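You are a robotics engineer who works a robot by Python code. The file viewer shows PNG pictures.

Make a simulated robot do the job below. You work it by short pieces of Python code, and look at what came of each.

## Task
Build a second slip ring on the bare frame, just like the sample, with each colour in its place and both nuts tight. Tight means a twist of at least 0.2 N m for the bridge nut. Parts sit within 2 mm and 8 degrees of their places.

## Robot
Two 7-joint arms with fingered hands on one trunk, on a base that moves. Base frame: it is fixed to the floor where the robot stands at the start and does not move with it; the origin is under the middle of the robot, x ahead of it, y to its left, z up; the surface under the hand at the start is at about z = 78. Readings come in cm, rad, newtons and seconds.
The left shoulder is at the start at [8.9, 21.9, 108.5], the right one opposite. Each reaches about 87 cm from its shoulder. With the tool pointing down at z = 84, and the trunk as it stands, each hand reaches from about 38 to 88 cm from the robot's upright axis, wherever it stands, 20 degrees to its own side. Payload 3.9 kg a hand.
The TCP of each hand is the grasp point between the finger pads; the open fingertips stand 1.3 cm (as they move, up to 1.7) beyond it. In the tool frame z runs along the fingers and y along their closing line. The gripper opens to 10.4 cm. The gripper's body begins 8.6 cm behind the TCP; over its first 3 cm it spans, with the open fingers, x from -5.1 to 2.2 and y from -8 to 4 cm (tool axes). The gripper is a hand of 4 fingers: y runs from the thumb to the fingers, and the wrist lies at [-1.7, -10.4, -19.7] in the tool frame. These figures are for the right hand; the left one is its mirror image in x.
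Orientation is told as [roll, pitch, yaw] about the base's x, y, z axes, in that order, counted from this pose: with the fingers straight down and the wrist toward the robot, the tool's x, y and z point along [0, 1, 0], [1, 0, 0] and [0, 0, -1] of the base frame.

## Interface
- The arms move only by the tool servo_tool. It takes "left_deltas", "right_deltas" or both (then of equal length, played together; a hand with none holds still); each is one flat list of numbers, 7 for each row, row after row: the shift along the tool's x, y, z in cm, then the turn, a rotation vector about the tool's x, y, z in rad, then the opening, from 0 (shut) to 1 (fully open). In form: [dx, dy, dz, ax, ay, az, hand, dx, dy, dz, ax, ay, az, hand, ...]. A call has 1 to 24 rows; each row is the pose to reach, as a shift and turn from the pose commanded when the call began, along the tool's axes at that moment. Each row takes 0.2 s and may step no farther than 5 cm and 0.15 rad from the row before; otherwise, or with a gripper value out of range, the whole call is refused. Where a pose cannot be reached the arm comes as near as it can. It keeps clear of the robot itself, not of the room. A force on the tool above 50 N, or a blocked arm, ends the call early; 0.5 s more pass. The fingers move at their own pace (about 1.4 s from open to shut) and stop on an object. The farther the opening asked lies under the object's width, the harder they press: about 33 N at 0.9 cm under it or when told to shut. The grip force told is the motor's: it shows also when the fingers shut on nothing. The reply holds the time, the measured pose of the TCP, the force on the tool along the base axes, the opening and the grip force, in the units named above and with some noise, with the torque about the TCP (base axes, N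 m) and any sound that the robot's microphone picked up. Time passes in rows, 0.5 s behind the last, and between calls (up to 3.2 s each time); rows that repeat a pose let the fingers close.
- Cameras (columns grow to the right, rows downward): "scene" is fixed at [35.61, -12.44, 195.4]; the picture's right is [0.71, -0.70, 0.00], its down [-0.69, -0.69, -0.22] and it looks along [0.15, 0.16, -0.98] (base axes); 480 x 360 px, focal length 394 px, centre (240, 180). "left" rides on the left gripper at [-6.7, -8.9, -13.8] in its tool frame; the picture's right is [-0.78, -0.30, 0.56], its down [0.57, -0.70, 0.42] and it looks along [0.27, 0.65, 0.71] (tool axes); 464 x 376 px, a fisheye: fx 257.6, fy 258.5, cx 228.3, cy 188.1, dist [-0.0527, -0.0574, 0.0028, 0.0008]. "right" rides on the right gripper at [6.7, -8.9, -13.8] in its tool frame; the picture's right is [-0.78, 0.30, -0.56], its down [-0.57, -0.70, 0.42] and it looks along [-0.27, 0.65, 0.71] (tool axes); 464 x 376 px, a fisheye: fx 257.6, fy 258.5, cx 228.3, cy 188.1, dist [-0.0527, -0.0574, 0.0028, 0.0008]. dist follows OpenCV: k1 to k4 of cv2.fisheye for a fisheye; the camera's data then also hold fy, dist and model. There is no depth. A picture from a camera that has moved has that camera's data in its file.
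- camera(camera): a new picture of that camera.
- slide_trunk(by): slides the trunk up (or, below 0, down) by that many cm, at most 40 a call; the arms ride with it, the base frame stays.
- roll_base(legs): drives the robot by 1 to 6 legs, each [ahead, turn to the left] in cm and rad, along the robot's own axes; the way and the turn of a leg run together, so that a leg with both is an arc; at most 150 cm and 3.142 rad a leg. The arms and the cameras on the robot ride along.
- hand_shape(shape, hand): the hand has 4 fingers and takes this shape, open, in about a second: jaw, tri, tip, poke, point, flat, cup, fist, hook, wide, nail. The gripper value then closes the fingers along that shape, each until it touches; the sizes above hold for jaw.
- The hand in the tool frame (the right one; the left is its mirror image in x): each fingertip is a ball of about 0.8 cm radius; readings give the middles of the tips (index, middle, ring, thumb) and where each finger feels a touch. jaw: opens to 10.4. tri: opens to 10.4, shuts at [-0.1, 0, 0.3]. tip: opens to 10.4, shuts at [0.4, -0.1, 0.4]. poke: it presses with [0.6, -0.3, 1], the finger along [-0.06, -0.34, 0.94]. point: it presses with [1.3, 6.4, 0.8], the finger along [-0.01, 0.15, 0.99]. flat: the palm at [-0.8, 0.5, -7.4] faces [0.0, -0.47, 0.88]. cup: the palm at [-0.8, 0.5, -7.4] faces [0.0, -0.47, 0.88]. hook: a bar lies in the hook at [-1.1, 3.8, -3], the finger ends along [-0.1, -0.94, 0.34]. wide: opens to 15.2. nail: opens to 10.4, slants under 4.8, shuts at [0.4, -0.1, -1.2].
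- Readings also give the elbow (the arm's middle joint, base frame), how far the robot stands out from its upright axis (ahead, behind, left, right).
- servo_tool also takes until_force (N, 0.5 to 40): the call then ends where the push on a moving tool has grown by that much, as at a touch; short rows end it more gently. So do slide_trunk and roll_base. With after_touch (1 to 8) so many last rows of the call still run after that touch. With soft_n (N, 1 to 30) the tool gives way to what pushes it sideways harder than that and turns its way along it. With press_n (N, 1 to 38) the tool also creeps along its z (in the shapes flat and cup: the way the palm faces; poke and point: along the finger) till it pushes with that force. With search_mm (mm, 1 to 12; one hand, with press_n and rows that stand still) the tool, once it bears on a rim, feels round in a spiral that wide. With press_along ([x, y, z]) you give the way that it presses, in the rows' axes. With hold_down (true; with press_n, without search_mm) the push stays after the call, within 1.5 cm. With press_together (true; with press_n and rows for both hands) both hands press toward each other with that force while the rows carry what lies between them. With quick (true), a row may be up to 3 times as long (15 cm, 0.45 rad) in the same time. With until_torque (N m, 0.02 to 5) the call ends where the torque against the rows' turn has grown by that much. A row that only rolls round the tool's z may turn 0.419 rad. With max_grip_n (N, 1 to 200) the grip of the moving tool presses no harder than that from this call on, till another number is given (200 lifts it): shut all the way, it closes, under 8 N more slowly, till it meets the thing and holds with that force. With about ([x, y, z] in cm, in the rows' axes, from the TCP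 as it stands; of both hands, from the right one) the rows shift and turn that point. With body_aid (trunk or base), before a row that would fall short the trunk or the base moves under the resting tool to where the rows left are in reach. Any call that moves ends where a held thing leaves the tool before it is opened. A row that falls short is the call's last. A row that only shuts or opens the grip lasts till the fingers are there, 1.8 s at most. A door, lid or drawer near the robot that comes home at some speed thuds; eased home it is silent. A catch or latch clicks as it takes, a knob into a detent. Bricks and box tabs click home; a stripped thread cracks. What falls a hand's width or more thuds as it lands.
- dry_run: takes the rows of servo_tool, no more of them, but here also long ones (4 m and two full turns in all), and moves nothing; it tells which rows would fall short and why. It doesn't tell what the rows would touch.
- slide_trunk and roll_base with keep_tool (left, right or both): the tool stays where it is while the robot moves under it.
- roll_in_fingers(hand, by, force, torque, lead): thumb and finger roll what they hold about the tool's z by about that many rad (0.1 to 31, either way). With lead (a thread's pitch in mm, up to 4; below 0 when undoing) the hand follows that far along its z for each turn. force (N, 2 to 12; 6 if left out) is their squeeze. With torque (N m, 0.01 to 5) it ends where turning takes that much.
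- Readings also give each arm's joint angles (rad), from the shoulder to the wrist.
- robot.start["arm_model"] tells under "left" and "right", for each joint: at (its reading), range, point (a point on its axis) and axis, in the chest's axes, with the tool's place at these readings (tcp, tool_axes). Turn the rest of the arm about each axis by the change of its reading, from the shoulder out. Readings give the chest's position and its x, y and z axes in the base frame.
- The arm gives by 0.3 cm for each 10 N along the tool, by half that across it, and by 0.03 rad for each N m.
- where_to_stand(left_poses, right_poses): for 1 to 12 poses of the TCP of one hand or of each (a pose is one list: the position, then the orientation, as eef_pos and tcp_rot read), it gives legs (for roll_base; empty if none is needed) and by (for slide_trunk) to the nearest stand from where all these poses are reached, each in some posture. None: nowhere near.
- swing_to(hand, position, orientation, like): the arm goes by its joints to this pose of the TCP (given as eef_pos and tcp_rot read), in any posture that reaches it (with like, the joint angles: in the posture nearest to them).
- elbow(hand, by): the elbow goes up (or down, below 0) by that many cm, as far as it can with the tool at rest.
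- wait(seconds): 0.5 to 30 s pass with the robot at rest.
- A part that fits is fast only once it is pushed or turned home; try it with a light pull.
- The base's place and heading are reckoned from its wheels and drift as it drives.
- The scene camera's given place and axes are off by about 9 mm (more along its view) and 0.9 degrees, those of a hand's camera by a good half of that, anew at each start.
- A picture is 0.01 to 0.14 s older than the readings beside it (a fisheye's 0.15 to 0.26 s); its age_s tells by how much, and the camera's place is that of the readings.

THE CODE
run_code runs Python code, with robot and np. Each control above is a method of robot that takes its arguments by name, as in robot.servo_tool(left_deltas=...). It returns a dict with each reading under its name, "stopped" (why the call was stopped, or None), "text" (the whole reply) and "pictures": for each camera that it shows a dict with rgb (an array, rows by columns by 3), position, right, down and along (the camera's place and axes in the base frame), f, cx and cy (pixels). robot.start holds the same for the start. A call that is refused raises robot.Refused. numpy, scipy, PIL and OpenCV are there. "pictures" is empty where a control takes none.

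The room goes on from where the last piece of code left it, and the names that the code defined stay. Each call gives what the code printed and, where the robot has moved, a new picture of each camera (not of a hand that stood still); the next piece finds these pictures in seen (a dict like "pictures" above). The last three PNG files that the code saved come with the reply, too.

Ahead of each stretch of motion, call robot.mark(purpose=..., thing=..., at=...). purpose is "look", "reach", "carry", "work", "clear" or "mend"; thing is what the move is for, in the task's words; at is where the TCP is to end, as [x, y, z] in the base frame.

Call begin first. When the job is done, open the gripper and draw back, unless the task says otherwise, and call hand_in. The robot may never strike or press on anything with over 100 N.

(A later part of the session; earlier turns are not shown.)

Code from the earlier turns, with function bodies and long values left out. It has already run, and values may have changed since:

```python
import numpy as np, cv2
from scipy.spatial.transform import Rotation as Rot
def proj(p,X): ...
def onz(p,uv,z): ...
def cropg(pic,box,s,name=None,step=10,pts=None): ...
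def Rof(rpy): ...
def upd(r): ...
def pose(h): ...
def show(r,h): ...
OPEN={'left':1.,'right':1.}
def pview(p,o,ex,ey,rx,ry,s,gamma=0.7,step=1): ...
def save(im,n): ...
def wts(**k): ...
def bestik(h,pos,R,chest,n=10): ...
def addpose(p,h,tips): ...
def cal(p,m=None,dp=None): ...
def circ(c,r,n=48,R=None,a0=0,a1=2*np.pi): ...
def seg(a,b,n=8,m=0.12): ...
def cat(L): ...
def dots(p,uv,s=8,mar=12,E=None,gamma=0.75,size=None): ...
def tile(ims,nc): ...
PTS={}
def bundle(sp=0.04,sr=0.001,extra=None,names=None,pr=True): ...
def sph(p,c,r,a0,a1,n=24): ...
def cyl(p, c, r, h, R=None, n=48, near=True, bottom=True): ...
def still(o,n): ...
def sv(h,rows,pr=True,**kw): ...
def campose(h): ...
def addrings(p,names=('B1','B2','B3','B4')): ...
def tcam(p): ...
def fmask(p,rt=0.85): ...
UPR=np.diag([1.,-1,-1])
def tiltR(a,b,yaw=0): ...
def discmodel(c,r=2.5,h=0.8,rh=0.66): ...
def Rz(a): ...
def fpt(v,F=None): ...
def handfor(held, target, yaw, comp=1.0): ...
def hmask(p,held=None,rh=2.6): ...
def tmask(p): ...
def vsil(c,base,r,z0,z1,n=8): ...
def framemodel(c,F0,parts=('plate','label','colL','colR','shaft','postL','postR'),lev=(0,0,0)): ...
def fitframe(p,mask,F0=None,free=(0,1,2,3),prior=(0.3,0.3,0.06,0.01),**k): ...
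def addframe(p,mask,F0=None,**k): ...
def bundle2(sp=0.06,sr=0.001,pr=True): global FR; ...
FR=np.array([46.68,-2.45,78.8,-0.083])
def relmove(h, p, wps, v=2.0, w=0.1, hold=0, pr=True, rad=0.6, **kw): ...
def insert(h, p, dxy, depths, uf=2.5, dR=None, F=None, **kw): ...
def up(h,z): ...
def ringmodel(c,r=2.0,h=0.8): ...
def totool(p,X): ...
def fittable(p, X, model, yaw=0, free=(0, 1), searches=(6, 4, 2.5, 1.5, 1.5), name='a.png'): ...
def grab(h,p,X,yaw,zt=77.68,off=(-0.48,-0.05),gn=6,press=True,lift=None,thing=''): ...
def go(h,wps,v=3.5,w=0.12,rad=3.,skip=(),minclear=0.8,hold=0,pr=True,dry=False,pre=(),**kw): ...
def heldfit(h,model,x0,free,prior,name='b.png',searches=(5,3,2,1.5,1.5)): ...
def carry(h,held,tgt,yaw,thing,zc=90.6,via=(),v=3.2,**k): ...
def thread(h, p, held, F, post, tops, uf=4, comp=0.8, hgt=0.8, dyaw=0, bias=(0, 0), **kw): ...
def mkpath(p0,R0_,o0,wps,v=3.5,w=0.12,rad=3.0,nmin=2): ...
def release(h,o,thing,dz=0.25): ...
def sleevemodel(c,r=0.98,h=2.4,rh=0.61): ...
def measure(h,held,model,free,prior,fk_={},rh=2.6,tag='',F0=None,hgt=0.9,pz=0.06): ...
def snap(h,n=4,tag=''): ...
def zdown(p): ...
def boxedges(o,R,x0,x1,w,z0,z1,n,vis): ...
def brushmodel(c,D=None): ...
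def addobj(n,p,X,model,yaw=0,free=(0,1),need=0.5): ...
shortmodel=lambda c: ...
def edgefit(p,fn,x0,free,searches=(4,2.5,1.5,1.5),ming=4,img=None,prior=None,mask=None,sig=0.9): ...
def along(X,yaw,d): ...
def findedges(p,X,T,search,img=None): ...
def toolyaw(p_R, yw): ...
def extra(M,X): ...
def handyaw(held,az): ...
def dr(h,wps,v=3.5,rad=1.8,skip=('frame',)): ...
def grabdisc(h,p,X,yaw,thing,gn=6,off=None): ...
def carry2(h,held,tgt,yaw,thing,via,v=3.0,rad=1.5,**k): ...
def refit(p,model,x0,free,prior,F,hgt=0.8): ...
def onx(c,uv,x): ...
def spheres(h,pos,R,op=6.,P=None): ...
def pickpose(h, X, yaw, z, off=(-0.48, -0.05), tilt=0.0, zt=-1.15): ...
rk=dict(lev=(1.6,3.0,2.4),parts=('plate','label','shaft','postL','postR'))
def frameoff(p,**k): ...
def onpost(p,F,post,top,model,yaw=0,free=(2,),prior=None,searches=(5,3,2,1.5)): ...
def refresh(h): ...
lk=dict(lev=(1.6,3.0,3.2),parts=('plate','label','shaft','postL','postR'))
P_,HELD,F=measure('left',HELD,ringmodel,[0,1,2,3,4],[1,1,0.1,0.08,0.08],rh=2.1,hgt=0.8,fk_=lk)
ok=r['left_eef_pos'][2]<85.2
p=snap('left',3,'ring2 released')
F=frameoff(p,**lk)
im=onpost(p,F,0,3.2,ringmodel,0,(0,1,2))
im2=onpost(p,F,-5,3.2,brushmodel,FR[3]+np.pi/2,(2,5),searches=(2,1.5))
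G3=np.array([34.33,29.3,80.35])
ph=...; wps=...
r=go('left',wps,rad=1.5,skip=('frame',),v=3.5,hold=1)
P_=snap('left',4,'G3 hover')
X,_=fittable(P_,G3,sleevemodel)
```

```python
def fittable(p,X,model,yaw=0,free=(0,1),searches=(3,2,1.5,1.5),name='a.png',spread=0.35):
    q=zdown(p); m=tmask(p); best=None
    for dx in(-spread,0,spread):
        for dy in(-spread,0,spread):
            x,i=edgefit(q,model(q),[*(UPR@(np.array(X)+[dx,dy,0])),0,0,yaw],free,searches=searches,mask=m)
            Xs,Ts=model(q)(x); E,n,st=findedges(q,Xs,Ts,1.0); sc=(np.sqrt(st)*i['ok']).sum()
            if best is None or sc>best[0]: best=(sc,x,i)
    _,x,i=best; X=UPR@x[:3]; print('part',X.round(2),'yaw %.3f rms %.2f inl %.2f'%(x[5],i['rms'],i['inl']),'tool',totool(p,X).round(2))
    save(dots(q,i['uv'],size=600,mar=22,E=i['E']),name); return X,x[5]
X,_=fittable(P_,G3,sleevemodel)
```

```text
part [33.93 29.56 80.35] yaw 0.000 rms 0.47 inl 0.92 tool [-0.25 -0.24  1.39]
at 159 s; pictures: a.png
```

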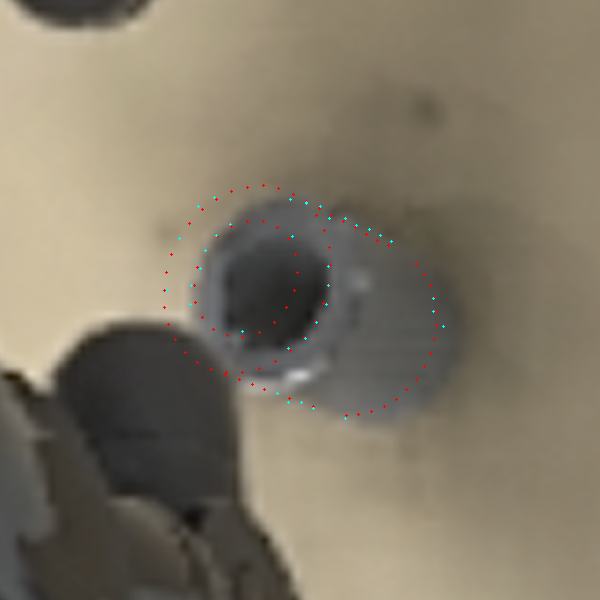

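```python
q=zdown(P_); m=tmask(P_); ims=[]
uv0=proj(cal(P_),X)[0]; print(uv0)
for GAM in (1,2.2):
    X1=onz(cal(P_),uv0+[3.4,1.7],80.35)[0]
    x,i=edgefit(q,sleevemodel(q),[*(UPR@X1),0,0,0],(0,1),searches=(1.5,1.5,1.2),mask=m); print(GAM,X1.round(2),(UPR@x[:3]).round(2),i['rms'],i['inl'],i['ok'].sum()); ims.append(dots(q,i['uv'],size=500,E=i['E']))
save(tile(ims,2),'a.png')
```

```text
[239.18003405 247.01986646]
1 [33.61 29.47 80.35] [33.56 29.44 80.35] 0.39772124788897184 0.9402985074626866 63
2.2 [33.61 29.47 80.35] [33.55 29.44 80.35] 0.39812440528470583 0.9402985074626866 63
at 159 s; pictures: a.png
```

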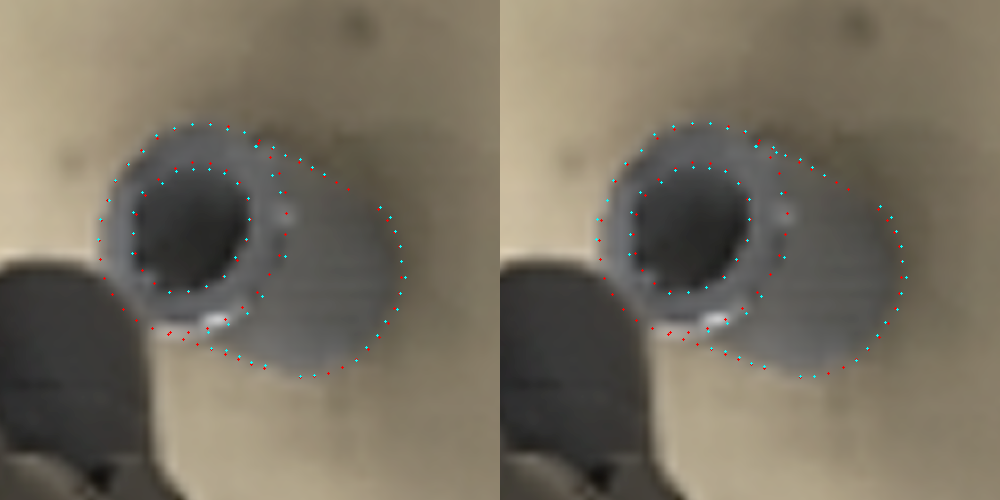

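```python
GAM=2.2
def fittable(p,X,model,yaw=0,free=(0,1),searches=(2.5,1.5,1.5),name='a.png',spread=(-0.7,-0.35,0,0.35,0.7)):
    q=zdown(p); m=tmask(p); cand=[]
    # coarse search on edge strength, then refine the best few
    for dx in np.arange(-1.0,1.01,0.1):
        for dy in np.arange(-1.0,1.01,0.1):
            x=np.array([*(UPR@(np.array(X)+[dx,dy,0])),0,0,yaw]); cand.append(x)
    g=p['rgb'].astype(np.float32); gx=cv2.Sobel(g,cv2.CV_32F,1,0); gy=cv2.Sobel(g,cv2.CV_32F,0,1)
    x0=cand[len(cand)//2]; X0,T0=model(q)(x0); sc=[]
    for x in cand:
        Xs=X0+(x-x0)[:3]; uv=proj(q,Xs); t=proj(q,Xs+0.02*T0)-uv; t/=np.linalg.norm(t,axis=1,keepdims=True); k=np.clip(uv.round().astype(int),0,[463,375])
        v=np.linalg.norm(gx[k[:,1],k[:,0]]*t[:,1:2]-gy[k[:,1],k[:,0]]*t[:,0:1],axis=1); sc.append((np.sqrt(v)*~m[k[:,1],k[:,0]]).sum())
    best=None
    for j in np.argsort(sc)[::-1][:4]:
        x,i=edgefit(q,model(q),cand[j],free,searches=searches,mask=m)
        Xs,Ts=model(q)(x); E,n,st=findedges(q,Xs,Ts,1.0); s=(np.sqrt(st)*i['ok']).sum()
        if best is None or s>best[0]: best=(s,x,i)
    _,x,i=best; X=UPR@x[:3]; print('part',X.round(2),'yaw %.3f rms %.2f inl %.2f'%(x[5],i['rms'],i['inl']),'tool',totool(p,X).round(2))
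    save(dots(q,i['uv'],size=500,mar=22,E=i['E']),name); return X,x[5]
X,_=fittable(P_,G3,sleevemodel,name='c.png'); assert np.linalg.norm(X[:2]-[33.56,29.44])<0.15
r=grab('left',P_,X,-0.35,zt=78.3,off=(-0.33,0.05),gn=8,press=False,thing='long grey spacer 2')
p,HELD=heldfit('left',sleevemodel,[-0.28,0,r['left_eef_pos'][2]-80.35,0,0],[0,1,2],[1,1,0.06,.1,.1],searches=(3,2,1.5))
assert r['left_gripper_force']>5 and 1.1<r['left_opening']<1.7
r=carry2('left',HELD,[0,5,12.6],-0.35,'long grey spacer 2',[(38,23,84),(45,8,91)])
lk=dict(lev=(1.6,3.6,3.2),parts=('plate','label','shaft','postL','postR'))
P_,HELD,F=measure('left',HELD,sleevemodel,[0,1,2,3,4],[1,1,0.05,0.08,0.08],rh=1.1,hgt=2.4,fk_=lk)
```

```text
part [33.55 29.44 80.35] yaw 0.000 rms 0.40 inl 0.93 tool [-0.49 -0.56  1.39]
down [33.72, 29.76, 78.73] [-1.1, 0.3, 0.5] None
stop: None | pos [33.72, 29.75, 78.78] rot [-0.003, -0.001, -0.357] F [0.5, -0.1, 0.4] T [0.0, 0.02, -0.02] open 1.32 grip 6.3
   > left_mean force: [0.13, -0.04, 0.33]
   > left_touch: [[-0.52, 0.82, -0.92], -, -, [0.08, -1.22, -1.37]]
   > right_mean force: [0.07, 0.17, 0.15]
   > left joints allow a turn about the tool's z of: [0.524, -1.571]
   tips [[-0.82, 1.17, -1.2], [1.1, -0.33, -5.74], [2.94, -0.67, -6.31], [-0.01, -1.67, -1.3]]
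held [-0.079 -0.015 -1.573  0.     0.   ] rms 0.31 inl 0.91
n 17 ikerr 0.00 {} q [ 0.32  0.5  -0.82  2.22  0.17 -1.5   0.73]
stop: None | pos [47.09, 2.62, 89.67] rot [-0.001, 0.002, -0.347] F [0.3, -0.5, -0.5] T [-0.02, -0.02, 0.0] open 1.39 grip 5.1
   > left_touch: [[-0.6, 0.82, -0.8], -, -, [0.05, -1.16, -1.18]]
   > left joints allow a turn about the tool's z of: [4.189, -1.047]
held [-0.013 -0.038 -1.585  0.015 -0.08 ] rms 0.32 inl 0.95 | frame [46.558 -2.222 78.762 -0.081] prior [46.69 -2.23 78.83 -0.08] rms 0.28 inl 0.96
   part top in frame [ 0.07  5.   12.41] bottom [-0.01  4.83 10.01] axis [0.035 0.071 0.997] yaw rel 1.305
at 166 s; pictures: scene, left, c.png, b.png, a.png
```

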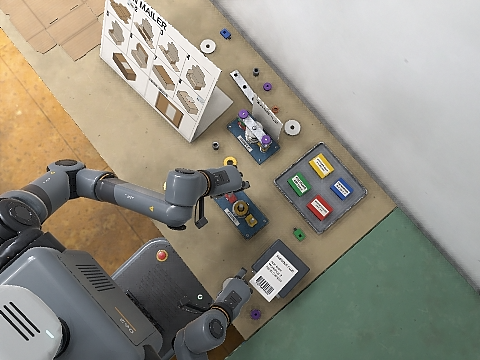

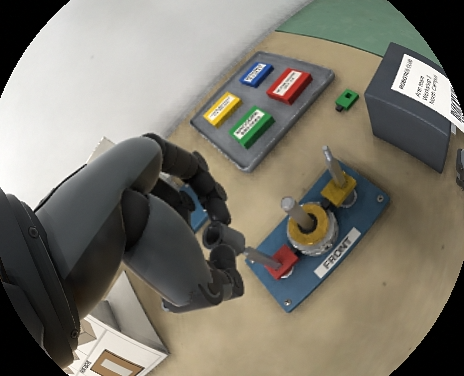

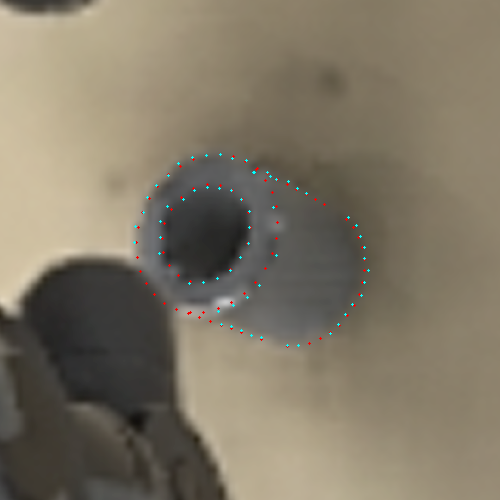

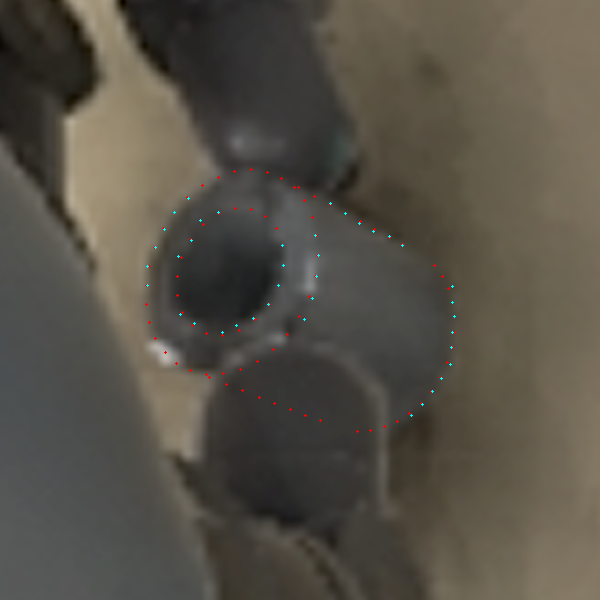

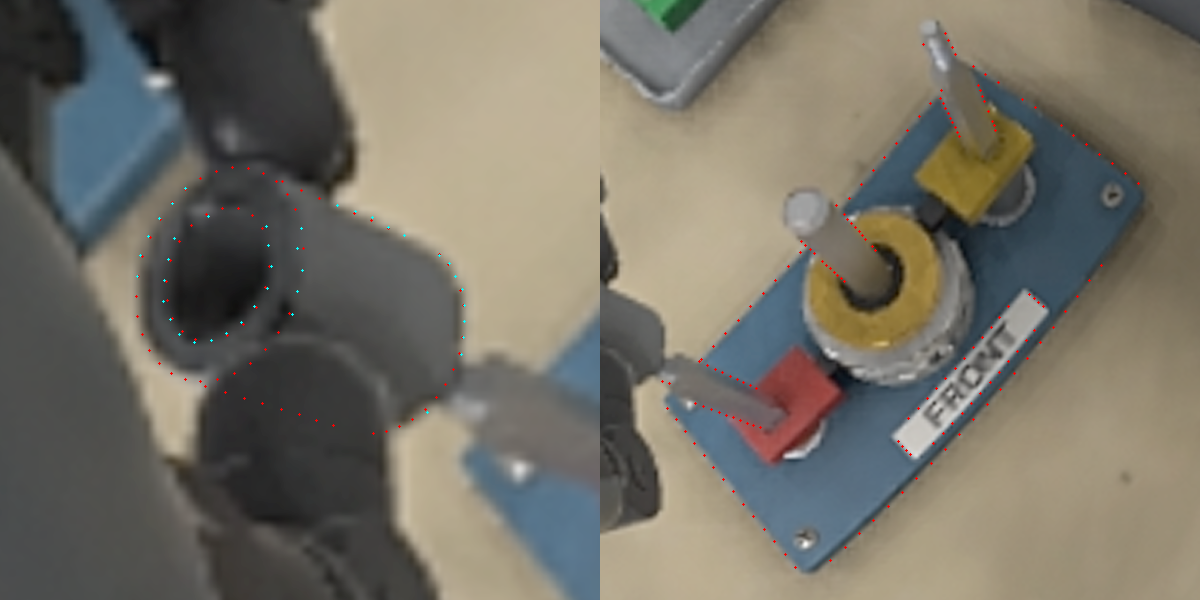

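```python
r=thread('left',P_,HELD,F,5,[12.2,11.9,11.5,11.0,10.5,10.1,9.7,9.2,8.8,8.5],hgt=2.4,comp=0.7)
assert r['left_eef_pos'][2]<86.6
r=release('left',0.33,'long grey spacer 2',dz=0.1); show(r,'left')
p=snap('left',3,'G3 released'); cropg(p,(170,130,390,340),3.5,'b.png')
G1=PTS['G1'].copy()
for yaw in (-0.35,-0.6,-0.9):
    ph,Rh=pickpose('left',G1,yaw,82.2,off=(-0.33,0.05))
    wps=[up('left',90.6),([51,11.5,89.5],Rof([0,0,(yaw-0.35)/2]),0.3),(ph+[-0.3,-0.6,2],Rh,0.3),(ph,Rh,0.3)]
    print(yaw,dr('left',wps+[(ph-[0,0,3.7],Rh,0.3)]))
```

```text
stop: None | pos [47.14, 2.84, 85.87] rot [0.055, -0.007, -0.346] F [2.6, -2.9, 0.9] T [0.01, -0.06, 0.02] open 1.35 grip 8.6
   > left_touch: [[-0.47, 0.79, -0.69], -, -, [0.01, -0.97, -1.15]]
   > left joints allow a turn about the tool's z of: [4.189, -1.222]
   tips [[-0.82, 1.22, -1.17], [1.22, -0.18, -5.73], [3.0, -0.51, -6.41], [-0.01, -1.63, -1.31]]
stop: None | pos [47.01, 2.85, 85.88] rot [0.057, -0.004, -0.348] F [0.7, 0.2, -0.5] T [0.04, 0.0, -0.01] open 2.08 grip 0.0
   > left joints allow a turn about the tool's z of: [4.189, -1.222]
-0.35 (11, {'sample': 3.3, 'card': 1.1}, 'every row is in reach')
-0.6 (11, {'sample': 2.6, 'card': 1.2}, 'every row is in reach')
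-0.9 (11, {'sample': 2.3, 'card': 0.6}, 'every row is in reach')
at 170 s; pictures: scene, left, b.png
```

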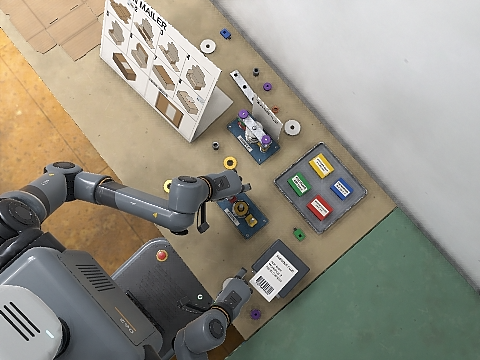

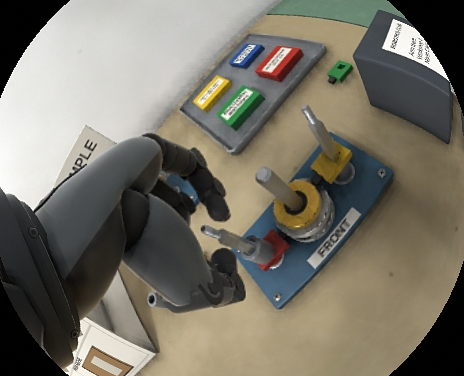

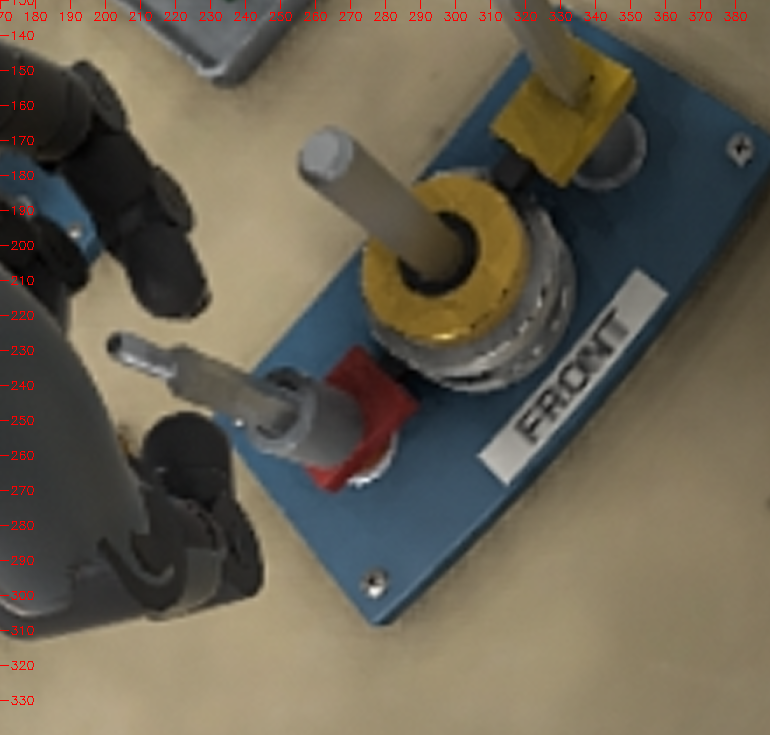

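```python
def heldfrom(pos,R,X,yw=0.):
    Rp=R.T@Rz(yw)   # part axes in the tool frame
    a=Rp[:,2]; ax=np.cross([0,0,-1.],a); n=np.linalg.norm(ax); rv=ax/max(n,1e-9)*np.arctan2(n,-a[2])
    M=UPR@Rot.from_rotvec(rv).as_matrix().T@Rp
    return np.array([*(R.T@(np.array(X)-pos)),rv[0],rv[1],np.arctan2(M[1,0],M[0,0])])
def grab(h,p,X,yaw,zt=77.68,off=(-0.48,-0.05),gn=6,press=True,thing='',tilt=0.):
    pg,Rg=pickpose(h,X,yaw,zt+0.2,off,tilt); o=OPEN[h]
    robot.mark(purpose='reach',thing=thing,at=[float(pg[0]),float(pg[1]),zt])
    mid=pg.copy(); mid[2]=max(pg[2]+0.5*(p['pos'][2]-pg[2]),min(p['pos'][2],pg[2]+1.4))
    r=relmove(h,p,[(mid,Rg,o),(pg,Rg,o)],v=1.0,pr=False,rad=0.3)
    print('down',r[h+'_eef_pos'],r[h+'_contact_force'],r.get(h+'_touch'))
    if r.get(h+'_touch') and abs(r[h+'_contact_force'][2])>6: return r
    if press: r=sv(h,still(o,3)+still(0,6),press_n=3,max_grip_n=gn,press_along=[float(a) for a in Rg.T@[0,0,-1.]])
    else: r=sv(h,still(0,5),max_grip_n=gn)
    if r[h+'_gripper_force']<gn*0.6: r=sv(h,still(0,3),max_grip_n=gn)
    return r
ph,Rh=pickpose('left',G1,-0.35,82.2,off=(-0.33,0.05),tilt=0.14)
robot.mark(purpose='reach',thing='long grey spacer 3',at=[float(ph[0]),float(ph[1]),78.5])
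r=go('left',[up('left',90.6),([50.5,10.5,89.5],Rh,0.3),(ph+[-0.3,-0.8,2],Rh,0.3),(ph,Rh,0.3)],rad=1.5,skip=('frame',),v=3.2,hold=1)
P_=snap('left',4,'G1 hover'); X,_=fittable(P_,[*G1[:2],80.35],sleevemodel)
```

```text
n 11 ikerr 0.00 {'sample': 3.6, 'card': 2.4} q [ 0.22  0.7  -0.63  1.98  0.29 -1.15  0.47]
stop: None | pos [55.09, 17.76, 82.17] rot [0.14, -0.006, -0.353] F [-1.0, -0.5, -0.1] T [0.0, 0.0, 0.02] open 3.13 grip 0.0
   > left joints allow a turn about the tool's z of: [3.665, -1.92]
part [54.91 17.21 80.35] yaw 0.000 rms 0.41 inl 0.89 tool [-0.91 -0.05  1.68]
at 172 s; pictures: scene, left, a.png
```

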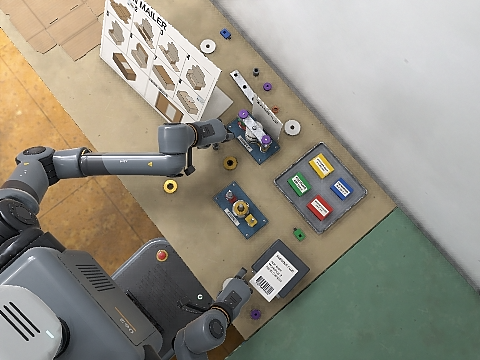

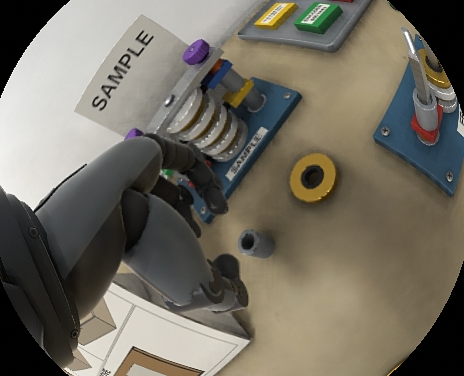

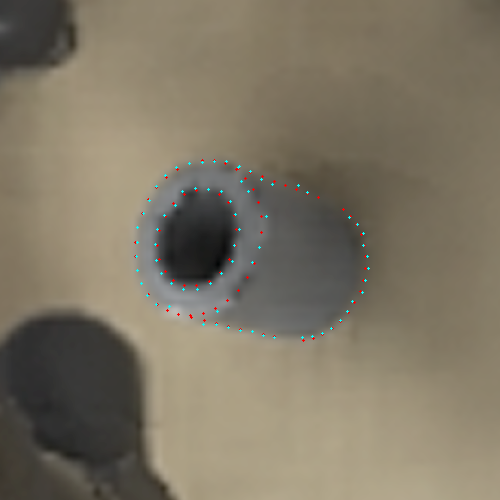

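```python
r=grab('left',P_,X,-0.35,zt=78.3,off=(-0.36,0.03),gn=8,press=False,thing='long grey spacer 3',tilt=0.14)
pos,R=pose('left'); x0=heldfrom(pos,R,X); print(x0.round(2))
p,HELD=heldfit('left',sleevemodel,x0[:5],[0,1,2],[1,1,0.06,.1,.1],searches=(3,2,1.5))
assert r['left_gripper_force']>5 and 1.1<r['left_opening']<1.7
r=carry2('left',HELD,[0,-5,12.6],-0.35,'long grey spacer 3',[(53.5,13,86),(50,4,91.5),(47,-5,91.3)])
lk=dict(lev=(4.0,3.6,3.2),parts=('plate','label','shaft','postL','postR'))
P_,HELD,F=measure('left',HELD,sleevemodel,[0,1,2,3,4],[1,1,0.05,0.08,0.08],rh=1.1,hgt=2.4,fk_=lk)
```

```text
down [55.03, 17.51, 78.81] [-0.4, -0.8, 0.5] None
stop: None | pos [55.03, 17.51, 78.82] rot [0.142, 0.001, -0.352] F [-0.3, 0.1, -0.4] T [0.01, 0.03, 0.0] open 1.43 grip 7.4
   > left_mean force: [0.02, -0.04, 0.1]
   > left_touch: [[-0.53, 0.81, -0.81], -, -, [0.01, -1.07, -1.4]]
   > right_mean force: [-0.07, 0.17, 0.03]
   > left joints allow a turn about the tool's z of: [3.665, -2.094]
   tips [[-0.84, 1.28, -1.17], [1.01, -0.26, -5.5], [3.06, -0.55, -6.28], [-0.07, -1.81, -1.43]]
[-0.1  -0.01 -1.56 -0.   -0.14 -1.22]
held [ 0.032  0.067 -1.562 -0.001 -0.142] rms 0.43 inl 0.91
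n 16 ikerr 0.00 {'sample': 3.5, 'printer': 7.7, 'card': 2.6} q [ 0.52  0.23 -1.04  1.97 -0.01 -1.66  0.83]
stop: None | pos [46.44, -7.1, 89.84] rot [0.137, 0.005, -0.351] F [-0.2, 0.0, 0.2] T [0.04, 0.0, -0.02] open 1.25 grip 7.9
   > left_touch: [[-0.48, 0.64, -0.68], -, -, [0.12, -1.19, -1.22]]
   > left joints allow a turn about the tool's z of: [4.189, -0.698]
held [ 0.035  0.017 -1.579  0.068 -0.192] rms 0.29 inl 0.98 | frame [46.746 -2.354 78.782 -0.08 ] prior [46.7  -2.29 78.83 -0.08] rms 0.32 inl 0.99
   part top in frame [ 0.04 -4.92 12.54] bottom [-0.15 -5.   10.15] axis [0.082 0.033 0.996] yaw rel 1.309
at 180 s; pictures: scene, left, b.png, a.png
```

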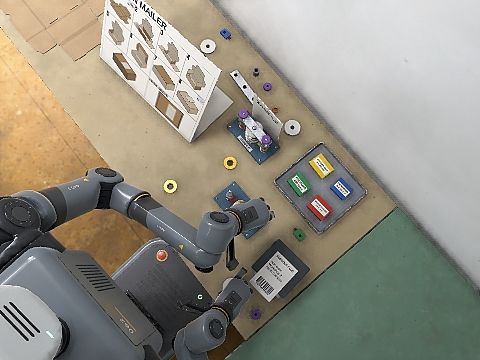

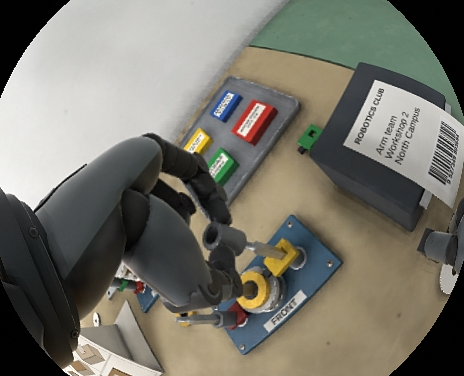

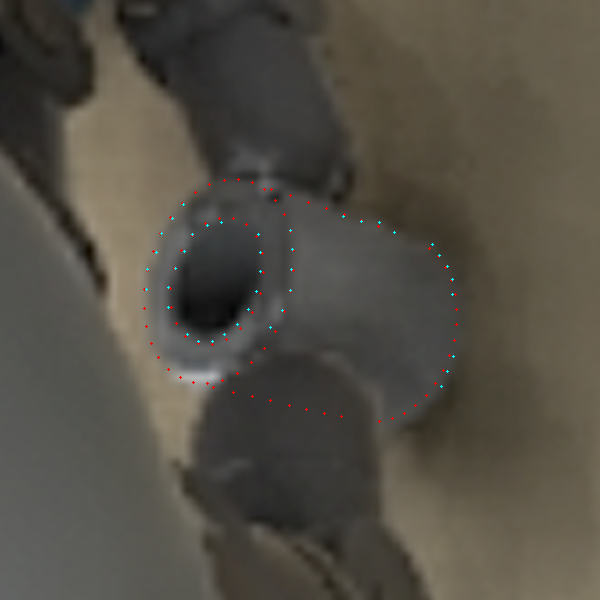

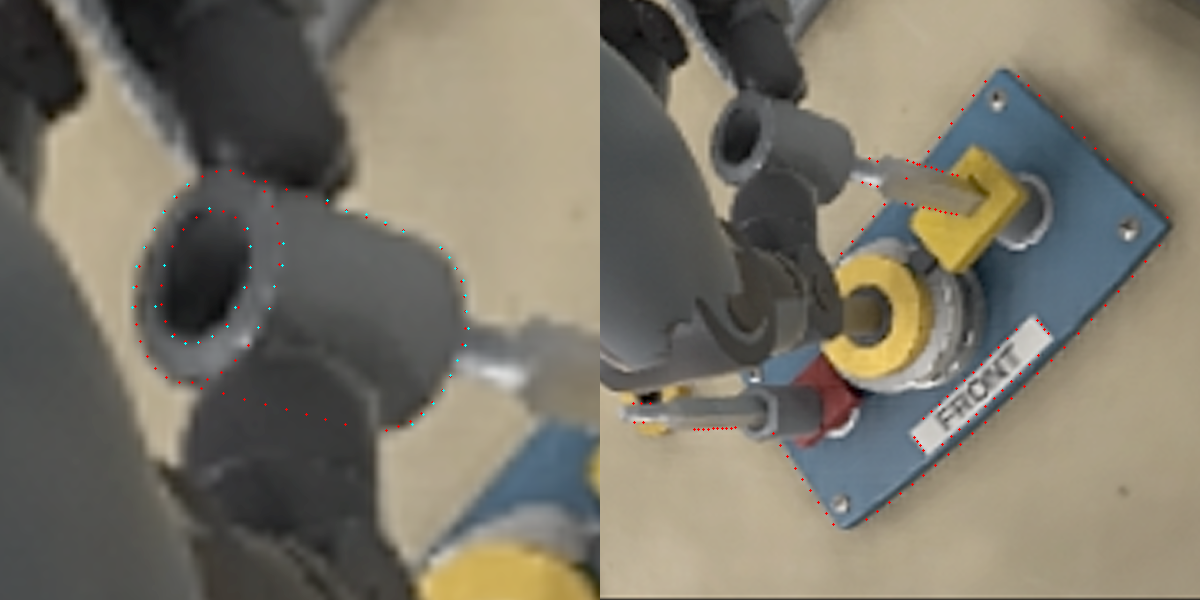

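```python
r=thread('left',P_,HELD,F,-5,[12.3,12.0,11.6,11.1,10.5,10.1,9.7,9.2,8.8,8.5],hgt=2.4,comp=0.7)
assert r['left_eef_pos'][2]<86.6
r=release('left',0.33,'long grey spacer 3',dz=0.1); show(r,'left')
p=snap('left',3,'G1 released'); cropg(p,(160,170,350,376),3.5,'b.png')
ph,Rh=pickpose('left',PTS['B3'],-0.3,80.7,off=(-0.4,0.05))
robot.mark(purpose='reach',thing='brass ring 3',at=[float(ph[0]),float(ph[1]),77.7])
r=go('left',[up('left',90.6),([41,0,90],Rof([0.05,0,-0.33]),0.46),(ph+[0.5,-1.5,2.5],Rh,0.46),(ph,Rh,0.46)],rad=1.5,skip=('frame',),v=3.5,hold=1)
```

```text
stop: None | pos [46.55, -7.05, 85.85] rot [0.173, -0.049, -0.351] F [2.4, -0.2, 0.5] T [-0.03, -0.03, -0.01] open 1.25 grip 8.2
   > left_touch: [[-0.47, 0.72, -0.68], -, -, [0.16, -1.08, -1.29]]
   > left joints allow a turn about the tool's z of: [4.189, -0.873]
   tips [[-0.84, 1.17, -1.18], [1.09, -0.22, -5.78], [3.02, -0.49, -6.42], [0.01, -1.85, -1.29]]
stop: None | pos [46.55, -7.26, 85.96] rot [0.173, -0.047, -0.351] F [-0.2, -0.2, -0.1] T [0.04, 0.0, 0.01] open 2.21 grip 0.0
   > left joints allow a turn about the tool's z of: [4.189, -0.873]
n 13 ikerr 0.00 {'printer': 6.1} q [-0.33  1.   -0.64  2.43  0.04 -0.97  0.78]
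stop: None | pos [36.43, 18.14, 80.78] rot [0.007, 0.003, -0.297] F [0.3, 0.3, 0.8] T [0.03, 0.03, -0.02] open 4.8 grip 0.1
   > left joints allow a turn about the tool's z of: [5.061, -1.745]
at 186 s; pictures: scene, left, b.png
```

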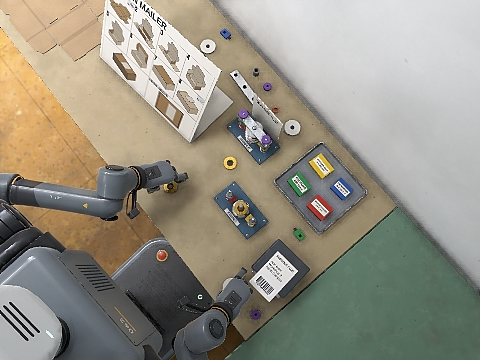

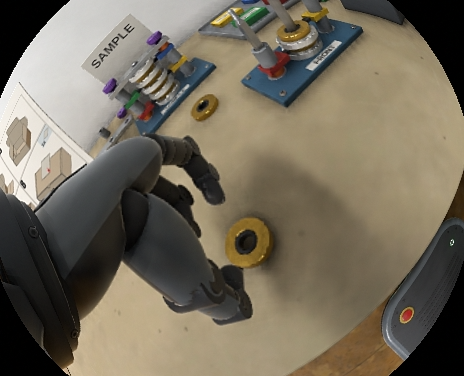

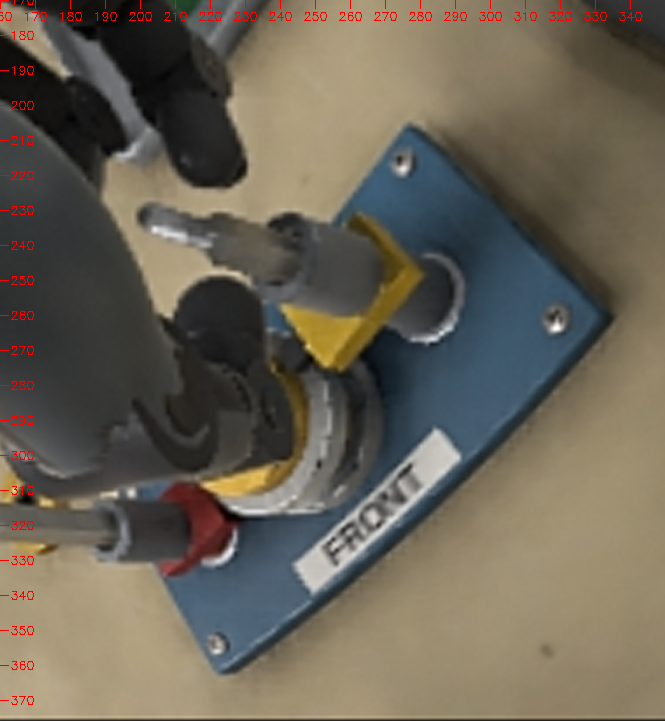

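```python
P_=snap('right',4,'W5 hover 2'); X,_=fittable(P_,[*PTS['W5'][:2],78.76],discmodel,name='c.png')
save(pview(cal(P_),FR[:3],Rz(FR[3])@[0,-1,0],[0,0,1],(-9,9),(-2,10),50),'a.png')
r=grabdisc('right',P_,X,0.03,'white disc 3')
p,HELD=heldfit('right',discmodel,[0.6,-0.1,r['right_eef_pos'][2]-78.76,0,0],[0,1,2],[1,1,0.05,.1,.1])
```

```text
part [ 29.19 -16.3   78.76] yaw 0.000 rms 0.40 inl 0.94 tool [ 0.57 -0.24  1.77]
down [29.27, -16.79, 78.38] [-0.2, -0.6, -0.2] None
stop: None | pos [29.28, -16.82, 78.27] rot [0.004, 0.001, 0.026] F [-0.4, -0.6, 6.2] T [0.06, -0.09, 0.0] open 5.7 grip 0.0
   > left_mean force: [-0.09, -0.13, -0.01]
   > right_mean force: [-0.57, -1.13, 4.82]
   > right_touch: [[1.4, 3.32, 0.34], -, -, [0.54, -3.44, 0.31]]
   > right joints allow a turn about the tool's z of: [1.571, -5.411]
   tips [[1.01, 3.52, -0.66], [-1.06, -0.32, -4.59], [-3.0, -0.7, -5.39], [0.18, -3.78, -0.66]]
stop: None | pos [29.22, -16.87, 77.66] rot [0.003, 0.002, 0.029] F [0.3, -0.5, 3.0] T [0.07, -0.02, 0.01] open 4.42 grip 5.9
   > left_mean force: [-0.03, -0.13, -0.03]
   > right_mean force: [0.72, -0.22, 3.42]
   > right_touch: [[0.97, 2.48, -0.98], -, -, [0.23, -2.47, -1.09]]
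   > right joints allow a turn about the tool's z of: [1.745, -1.396]
   tips [[1.02, 3.02, -1.2], [-1.08, -0.31, -5.52], [-3.01, -0.76, -6.33], [-0.03, -3.11, -1.25]]
held [ 0.47  -0.005 -1.061  0.     0.   ] rms 0.44 inl 0.83
at 190 s; pictures: scene, right, c.png, a.png, b.png
```

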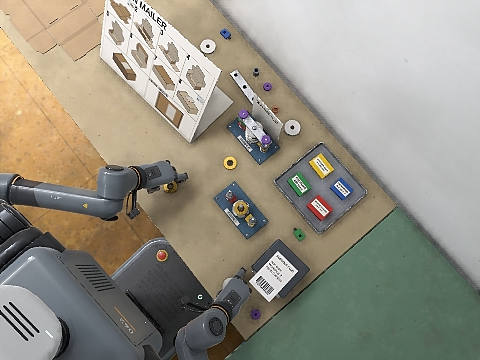

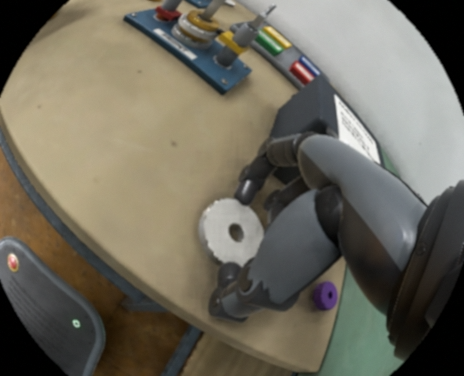

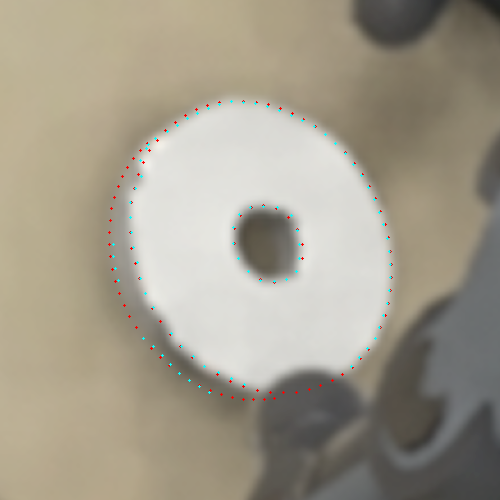

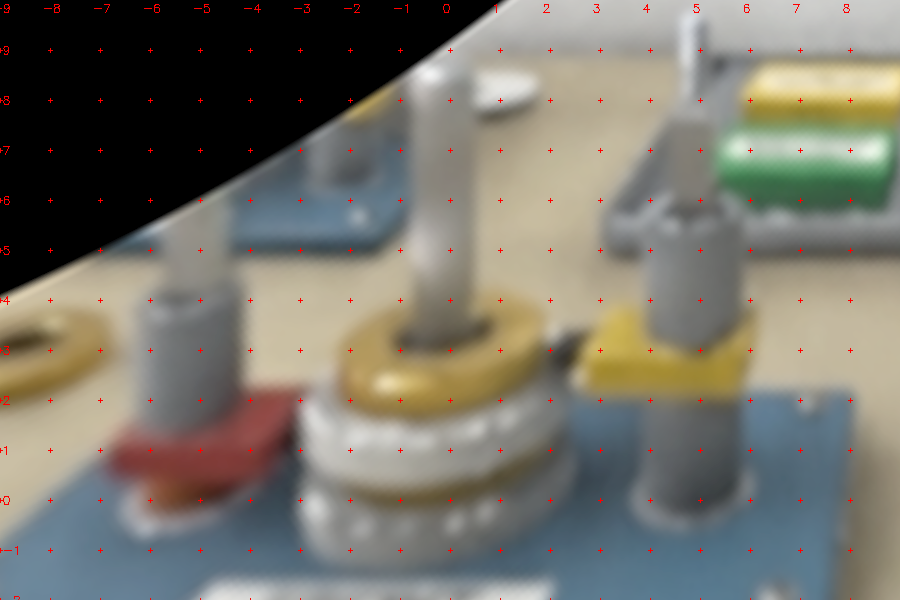

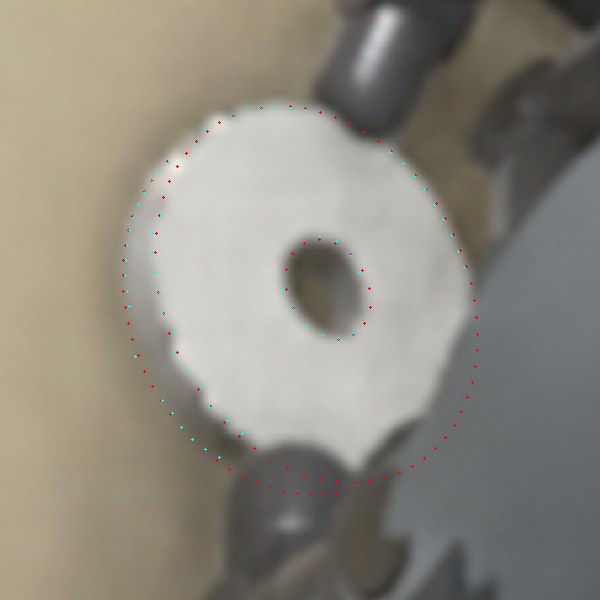

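```python
HELD[2]+=0.18; HELD[3]=-0.05
r=carry2('right',HELD,[0,0,9.95],0.25,'white disc 3',[(29.8,-10,81),(35,-5.5,84),(41,-3.4,89.3)])
rk=dict(lev=(4.0,3.6,5.6),parts=('plate','label','shaft','postL','postR'))
P_,HELD,F=measure('right',HELD,discmodel,[0,1,2,3,4],[1,1,0.08,0.06,0.06],rh=2.6,hgt=0.8,fk_=rk)
```

```text
n 15 ikerr 0.00 {'printer': 3.5, 'label': 0.8} q [ 0.33  0.49 -0.86  2.17  0.15 -1.54  0.84]
Traceback (most recent call last):
  File "code85", line 3, in <module>
    r=carry2('right',HELD,[0,0,9.95],0.25,'white disc 3',[(29.8,-10,81),(35,-5.5,84),(41,-3.4,89.3)])
  File "code65", line 7, in carry2
    return go(h,wps,v=v,rad=rad,pre=(0.5,1.3,2.2),skip=('frame',),**k)
  File "code38", line 11, in go
    assert min(m.values())>minclear,m
           ^^^^^^^^^^^^^^^^^^^^^^^^
AssertionError: {'sample': np.float64(13.715480486205648), 'sign': np.float64(20.40807833227571), 'printer': np.float64(3.469964857595869), 'tray': np.float64(12.540207491771024), 'label': np.float64(0.7518283239318297), 'card': np.float64(24.830966785363206), 'wall': np.float64(31.473034768378486)}
at 190 s; pictures: scene
```

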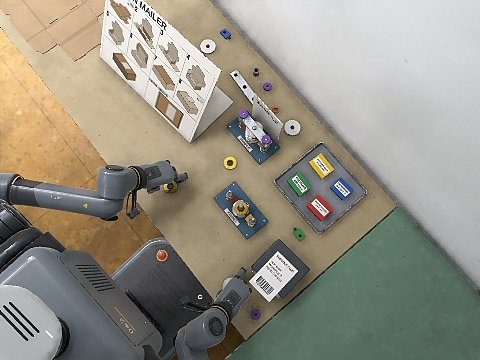

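```python
r=carry2('right',HELD,[0,0,9.95],0.25,'white disc 3',[(28.7,-13,80.1),(29.5,-8.5,80.8),(35,-5,84),(41,-3.4,89.3)])
rk=dict(lev=(4.0,3.6,5.6),parts=('plate','label','shaft','postL','postR'))
P_,HELD,F=measure('right',HELD,discmodel,[0,1,2,3,4],[1,1,0.08,0.06,0.06],rh=2.6,hgt=0.8,fk_=rk)
```

```text
n 16 ikerr 0.00 {'printer': 3.8, 'label': 0.9} q [ 0.32  0.47 -0.85  2.16  0.14 -1.54  0.83]
stop: None | pos [46.92, -2.67, 87.92] rot [-0.001, 0.049, 0.248] F [0.5, 0.1, -0.3] T [-0.02, -0.02, -0.04] open 4.25 grip 6.2
   > right_touch: [[0.9, 2.31, -1.12], -, -, [0.47, -2.6, -0.34]]
   > right joints allow a turn about the tool's z of: [0.873, -4.189]
held [ 0.541 -0.134 -0.848 -0.052  0.097] rms 0.35 inl 0.81 | frame [46.788 -2.317 78.809 -0.08 ] prior [46.72 -2.3  78.8  -0.08] rms 0.27 inl 0.97
   part top in frame [-0.06  0.14  9.82] bottom [-0.08  0.22  9.03] axis [ 0.028 -0.092  0.995] yaw rel 1.898
at 194 s; pictures: scene, right, a.png
```

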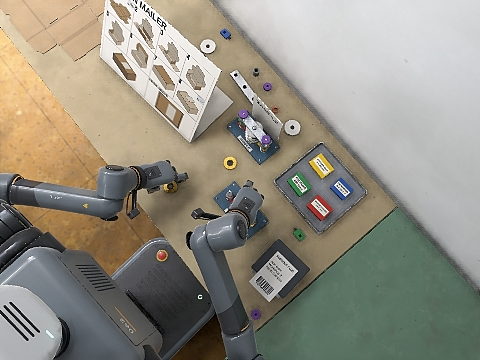

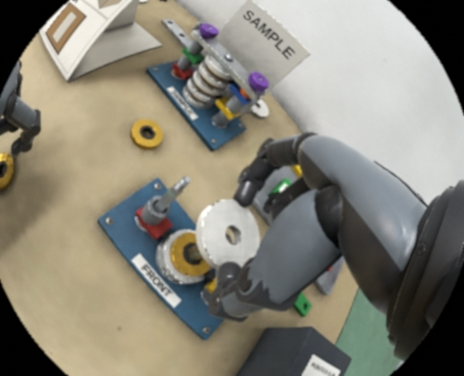

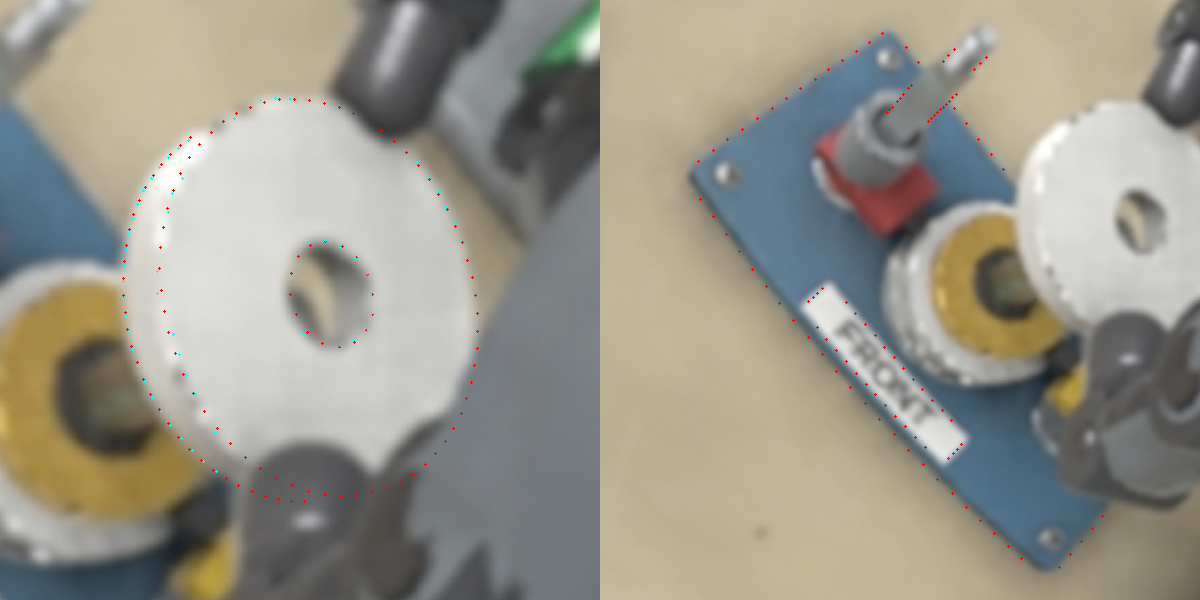

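```python
r=thread('right',P_,HELD,F,0,[9.7,9.5,9.3,9.1,8.8,8.4,7.9,7.3,6.8,6.5],comp=0.75)
if r['right_eef_pos'][2]<85.2:
    r=release('right',0.55,'white disc 3',dz=0.2); show(r,'right')
p=snap('right',3,'W5 released'); cropg(p,(110,150,310,350),4,'a.png')
```

```text
stop: None | pos [46.85, -2.94, 84.41] rot [-0.074, 0.051, 0.246] F [-0.2, -0.7, -1.1] T [0.0, 0.0, -0.02] open 4.24 grip 6.0
   > right_touch: [[0.88, 2.31, -1.12], -, -, [0.46, -2.62, -0.44]]
   > right joints allow a turn about the tool's z of: [1.047, -4.189]
   tips [[1.0, 2.79, -1.21], [-1.13, -0.29, -5.72], [-2.94, -0.52, -6.31], [0.1, -3.13, -1.16]]
stop: None | pos [46.87, -2.96, 84.68] rot [-0.074, 0.051, 0.246] F [-0.6, 0.1, -0.1] T [0.01, 0.04, -0.01] open 5.22 grip 0.1
   > right joints allow a turn about the tool's z of: [1.047, -4.189]
at 197 s; pictures: scene, right, a.png
```

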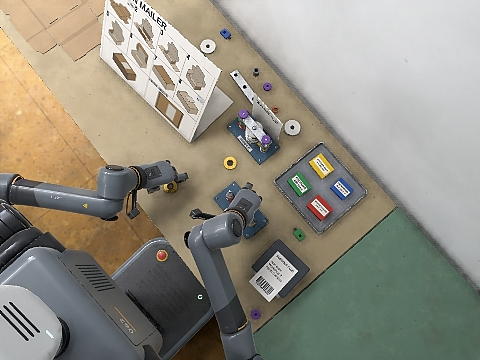

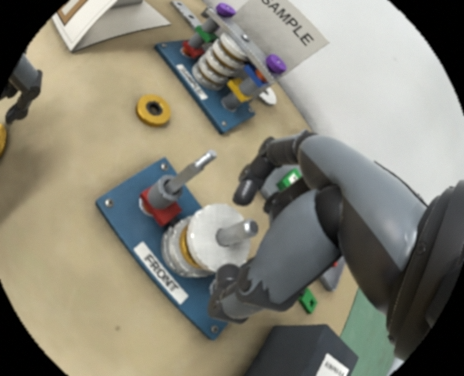

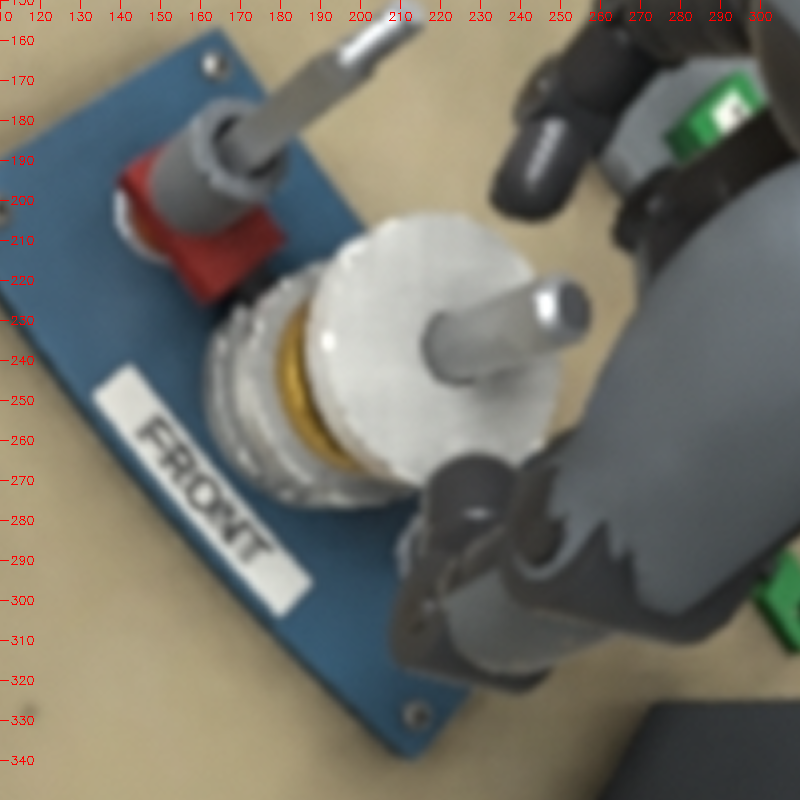

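```python
F=frameoff(p,**rk); ims=[onpost(p,F,0,5.2,discmodel,0,(2,3,4))]
for k in range(2):
    p2=snap('right',6,'W5 released 2'); ims.append(onpost(p2,F,0,5.0 if k==0 else 4.5,discmodel,0,(2,3,4)))
save(tile(ims,3),'a.png')
```

```text
top in frame [0.   0.   5.56] tilt [-0.027  0.07 ] yaw 0.079 rms 0.42 inl 0.87
top in frame [0.   0.   5.39] tilt [-0.157  0.479] yaw 0.079 rms 0.47 inl 0.88
top in frame [0.   0.   4.57] tilt [ 0.075 -0.062] yaw 0.079 rms 0.39 inl 0.85
at 197 s; pictures: a.png
```

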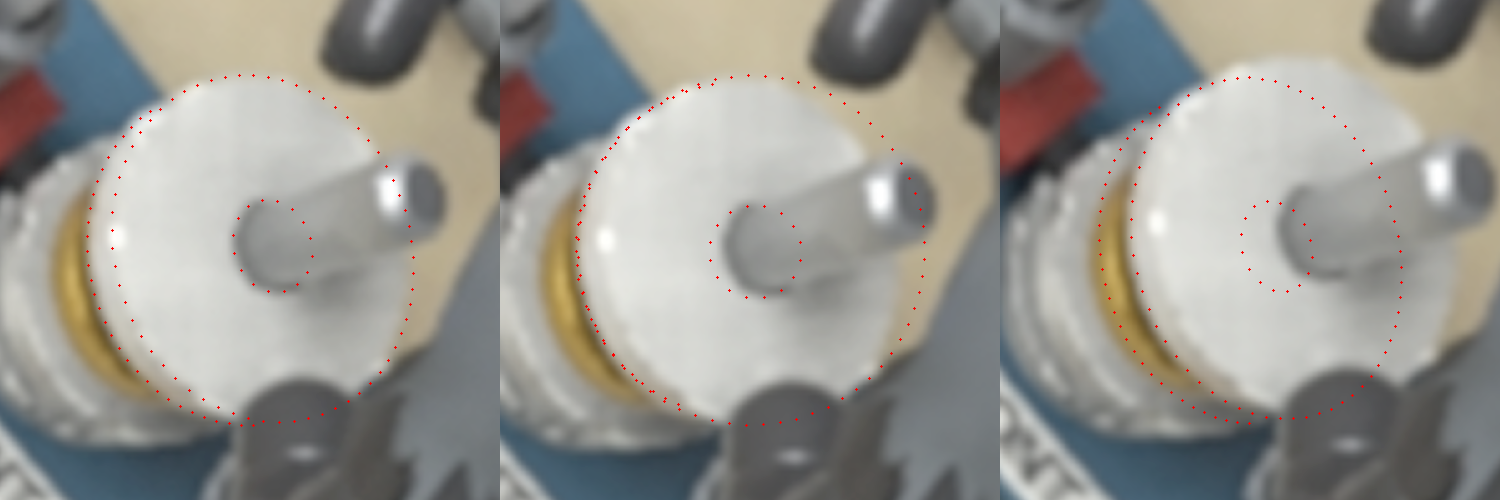

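```python
r=upd(robot.wait(seconds=1.0)); show(r,'right'); print(r['time'])
p2=snap('right',3,'W5 released 3'); cropg(p2,(110,150,310,350),4,'b.png')
save(tile([onpost(p2,F,0,z,discmodel,0,(2,),searches=(3,2,1.5)) for z in (4.1,5.4)],2),'a.png')
```

```text
stop: None | pos [46.88, -2.96, 84.67] rot [-0.074, 0.051, 0.246] F [-1.0, 0.0, 0.7] T [-0.02, 0.0, 0.04] open 5.76 grip 0.1
   > left_mean force: [-0.03, 0.47, -0.09]
   > right_mean force: [-0.03, 0.34, 0.13]
197.8
top in frame [0.   0.   4.07] tilt [0. 0.] yaw 0.079 rms 0.50 inl 0.89
top in frame [0.  0.  4.9] tilt [0. 0.] yaw 0.079 rms 0.54 inl 0.93
at 198 s; pictures: scene, right, b.png, a.png
```

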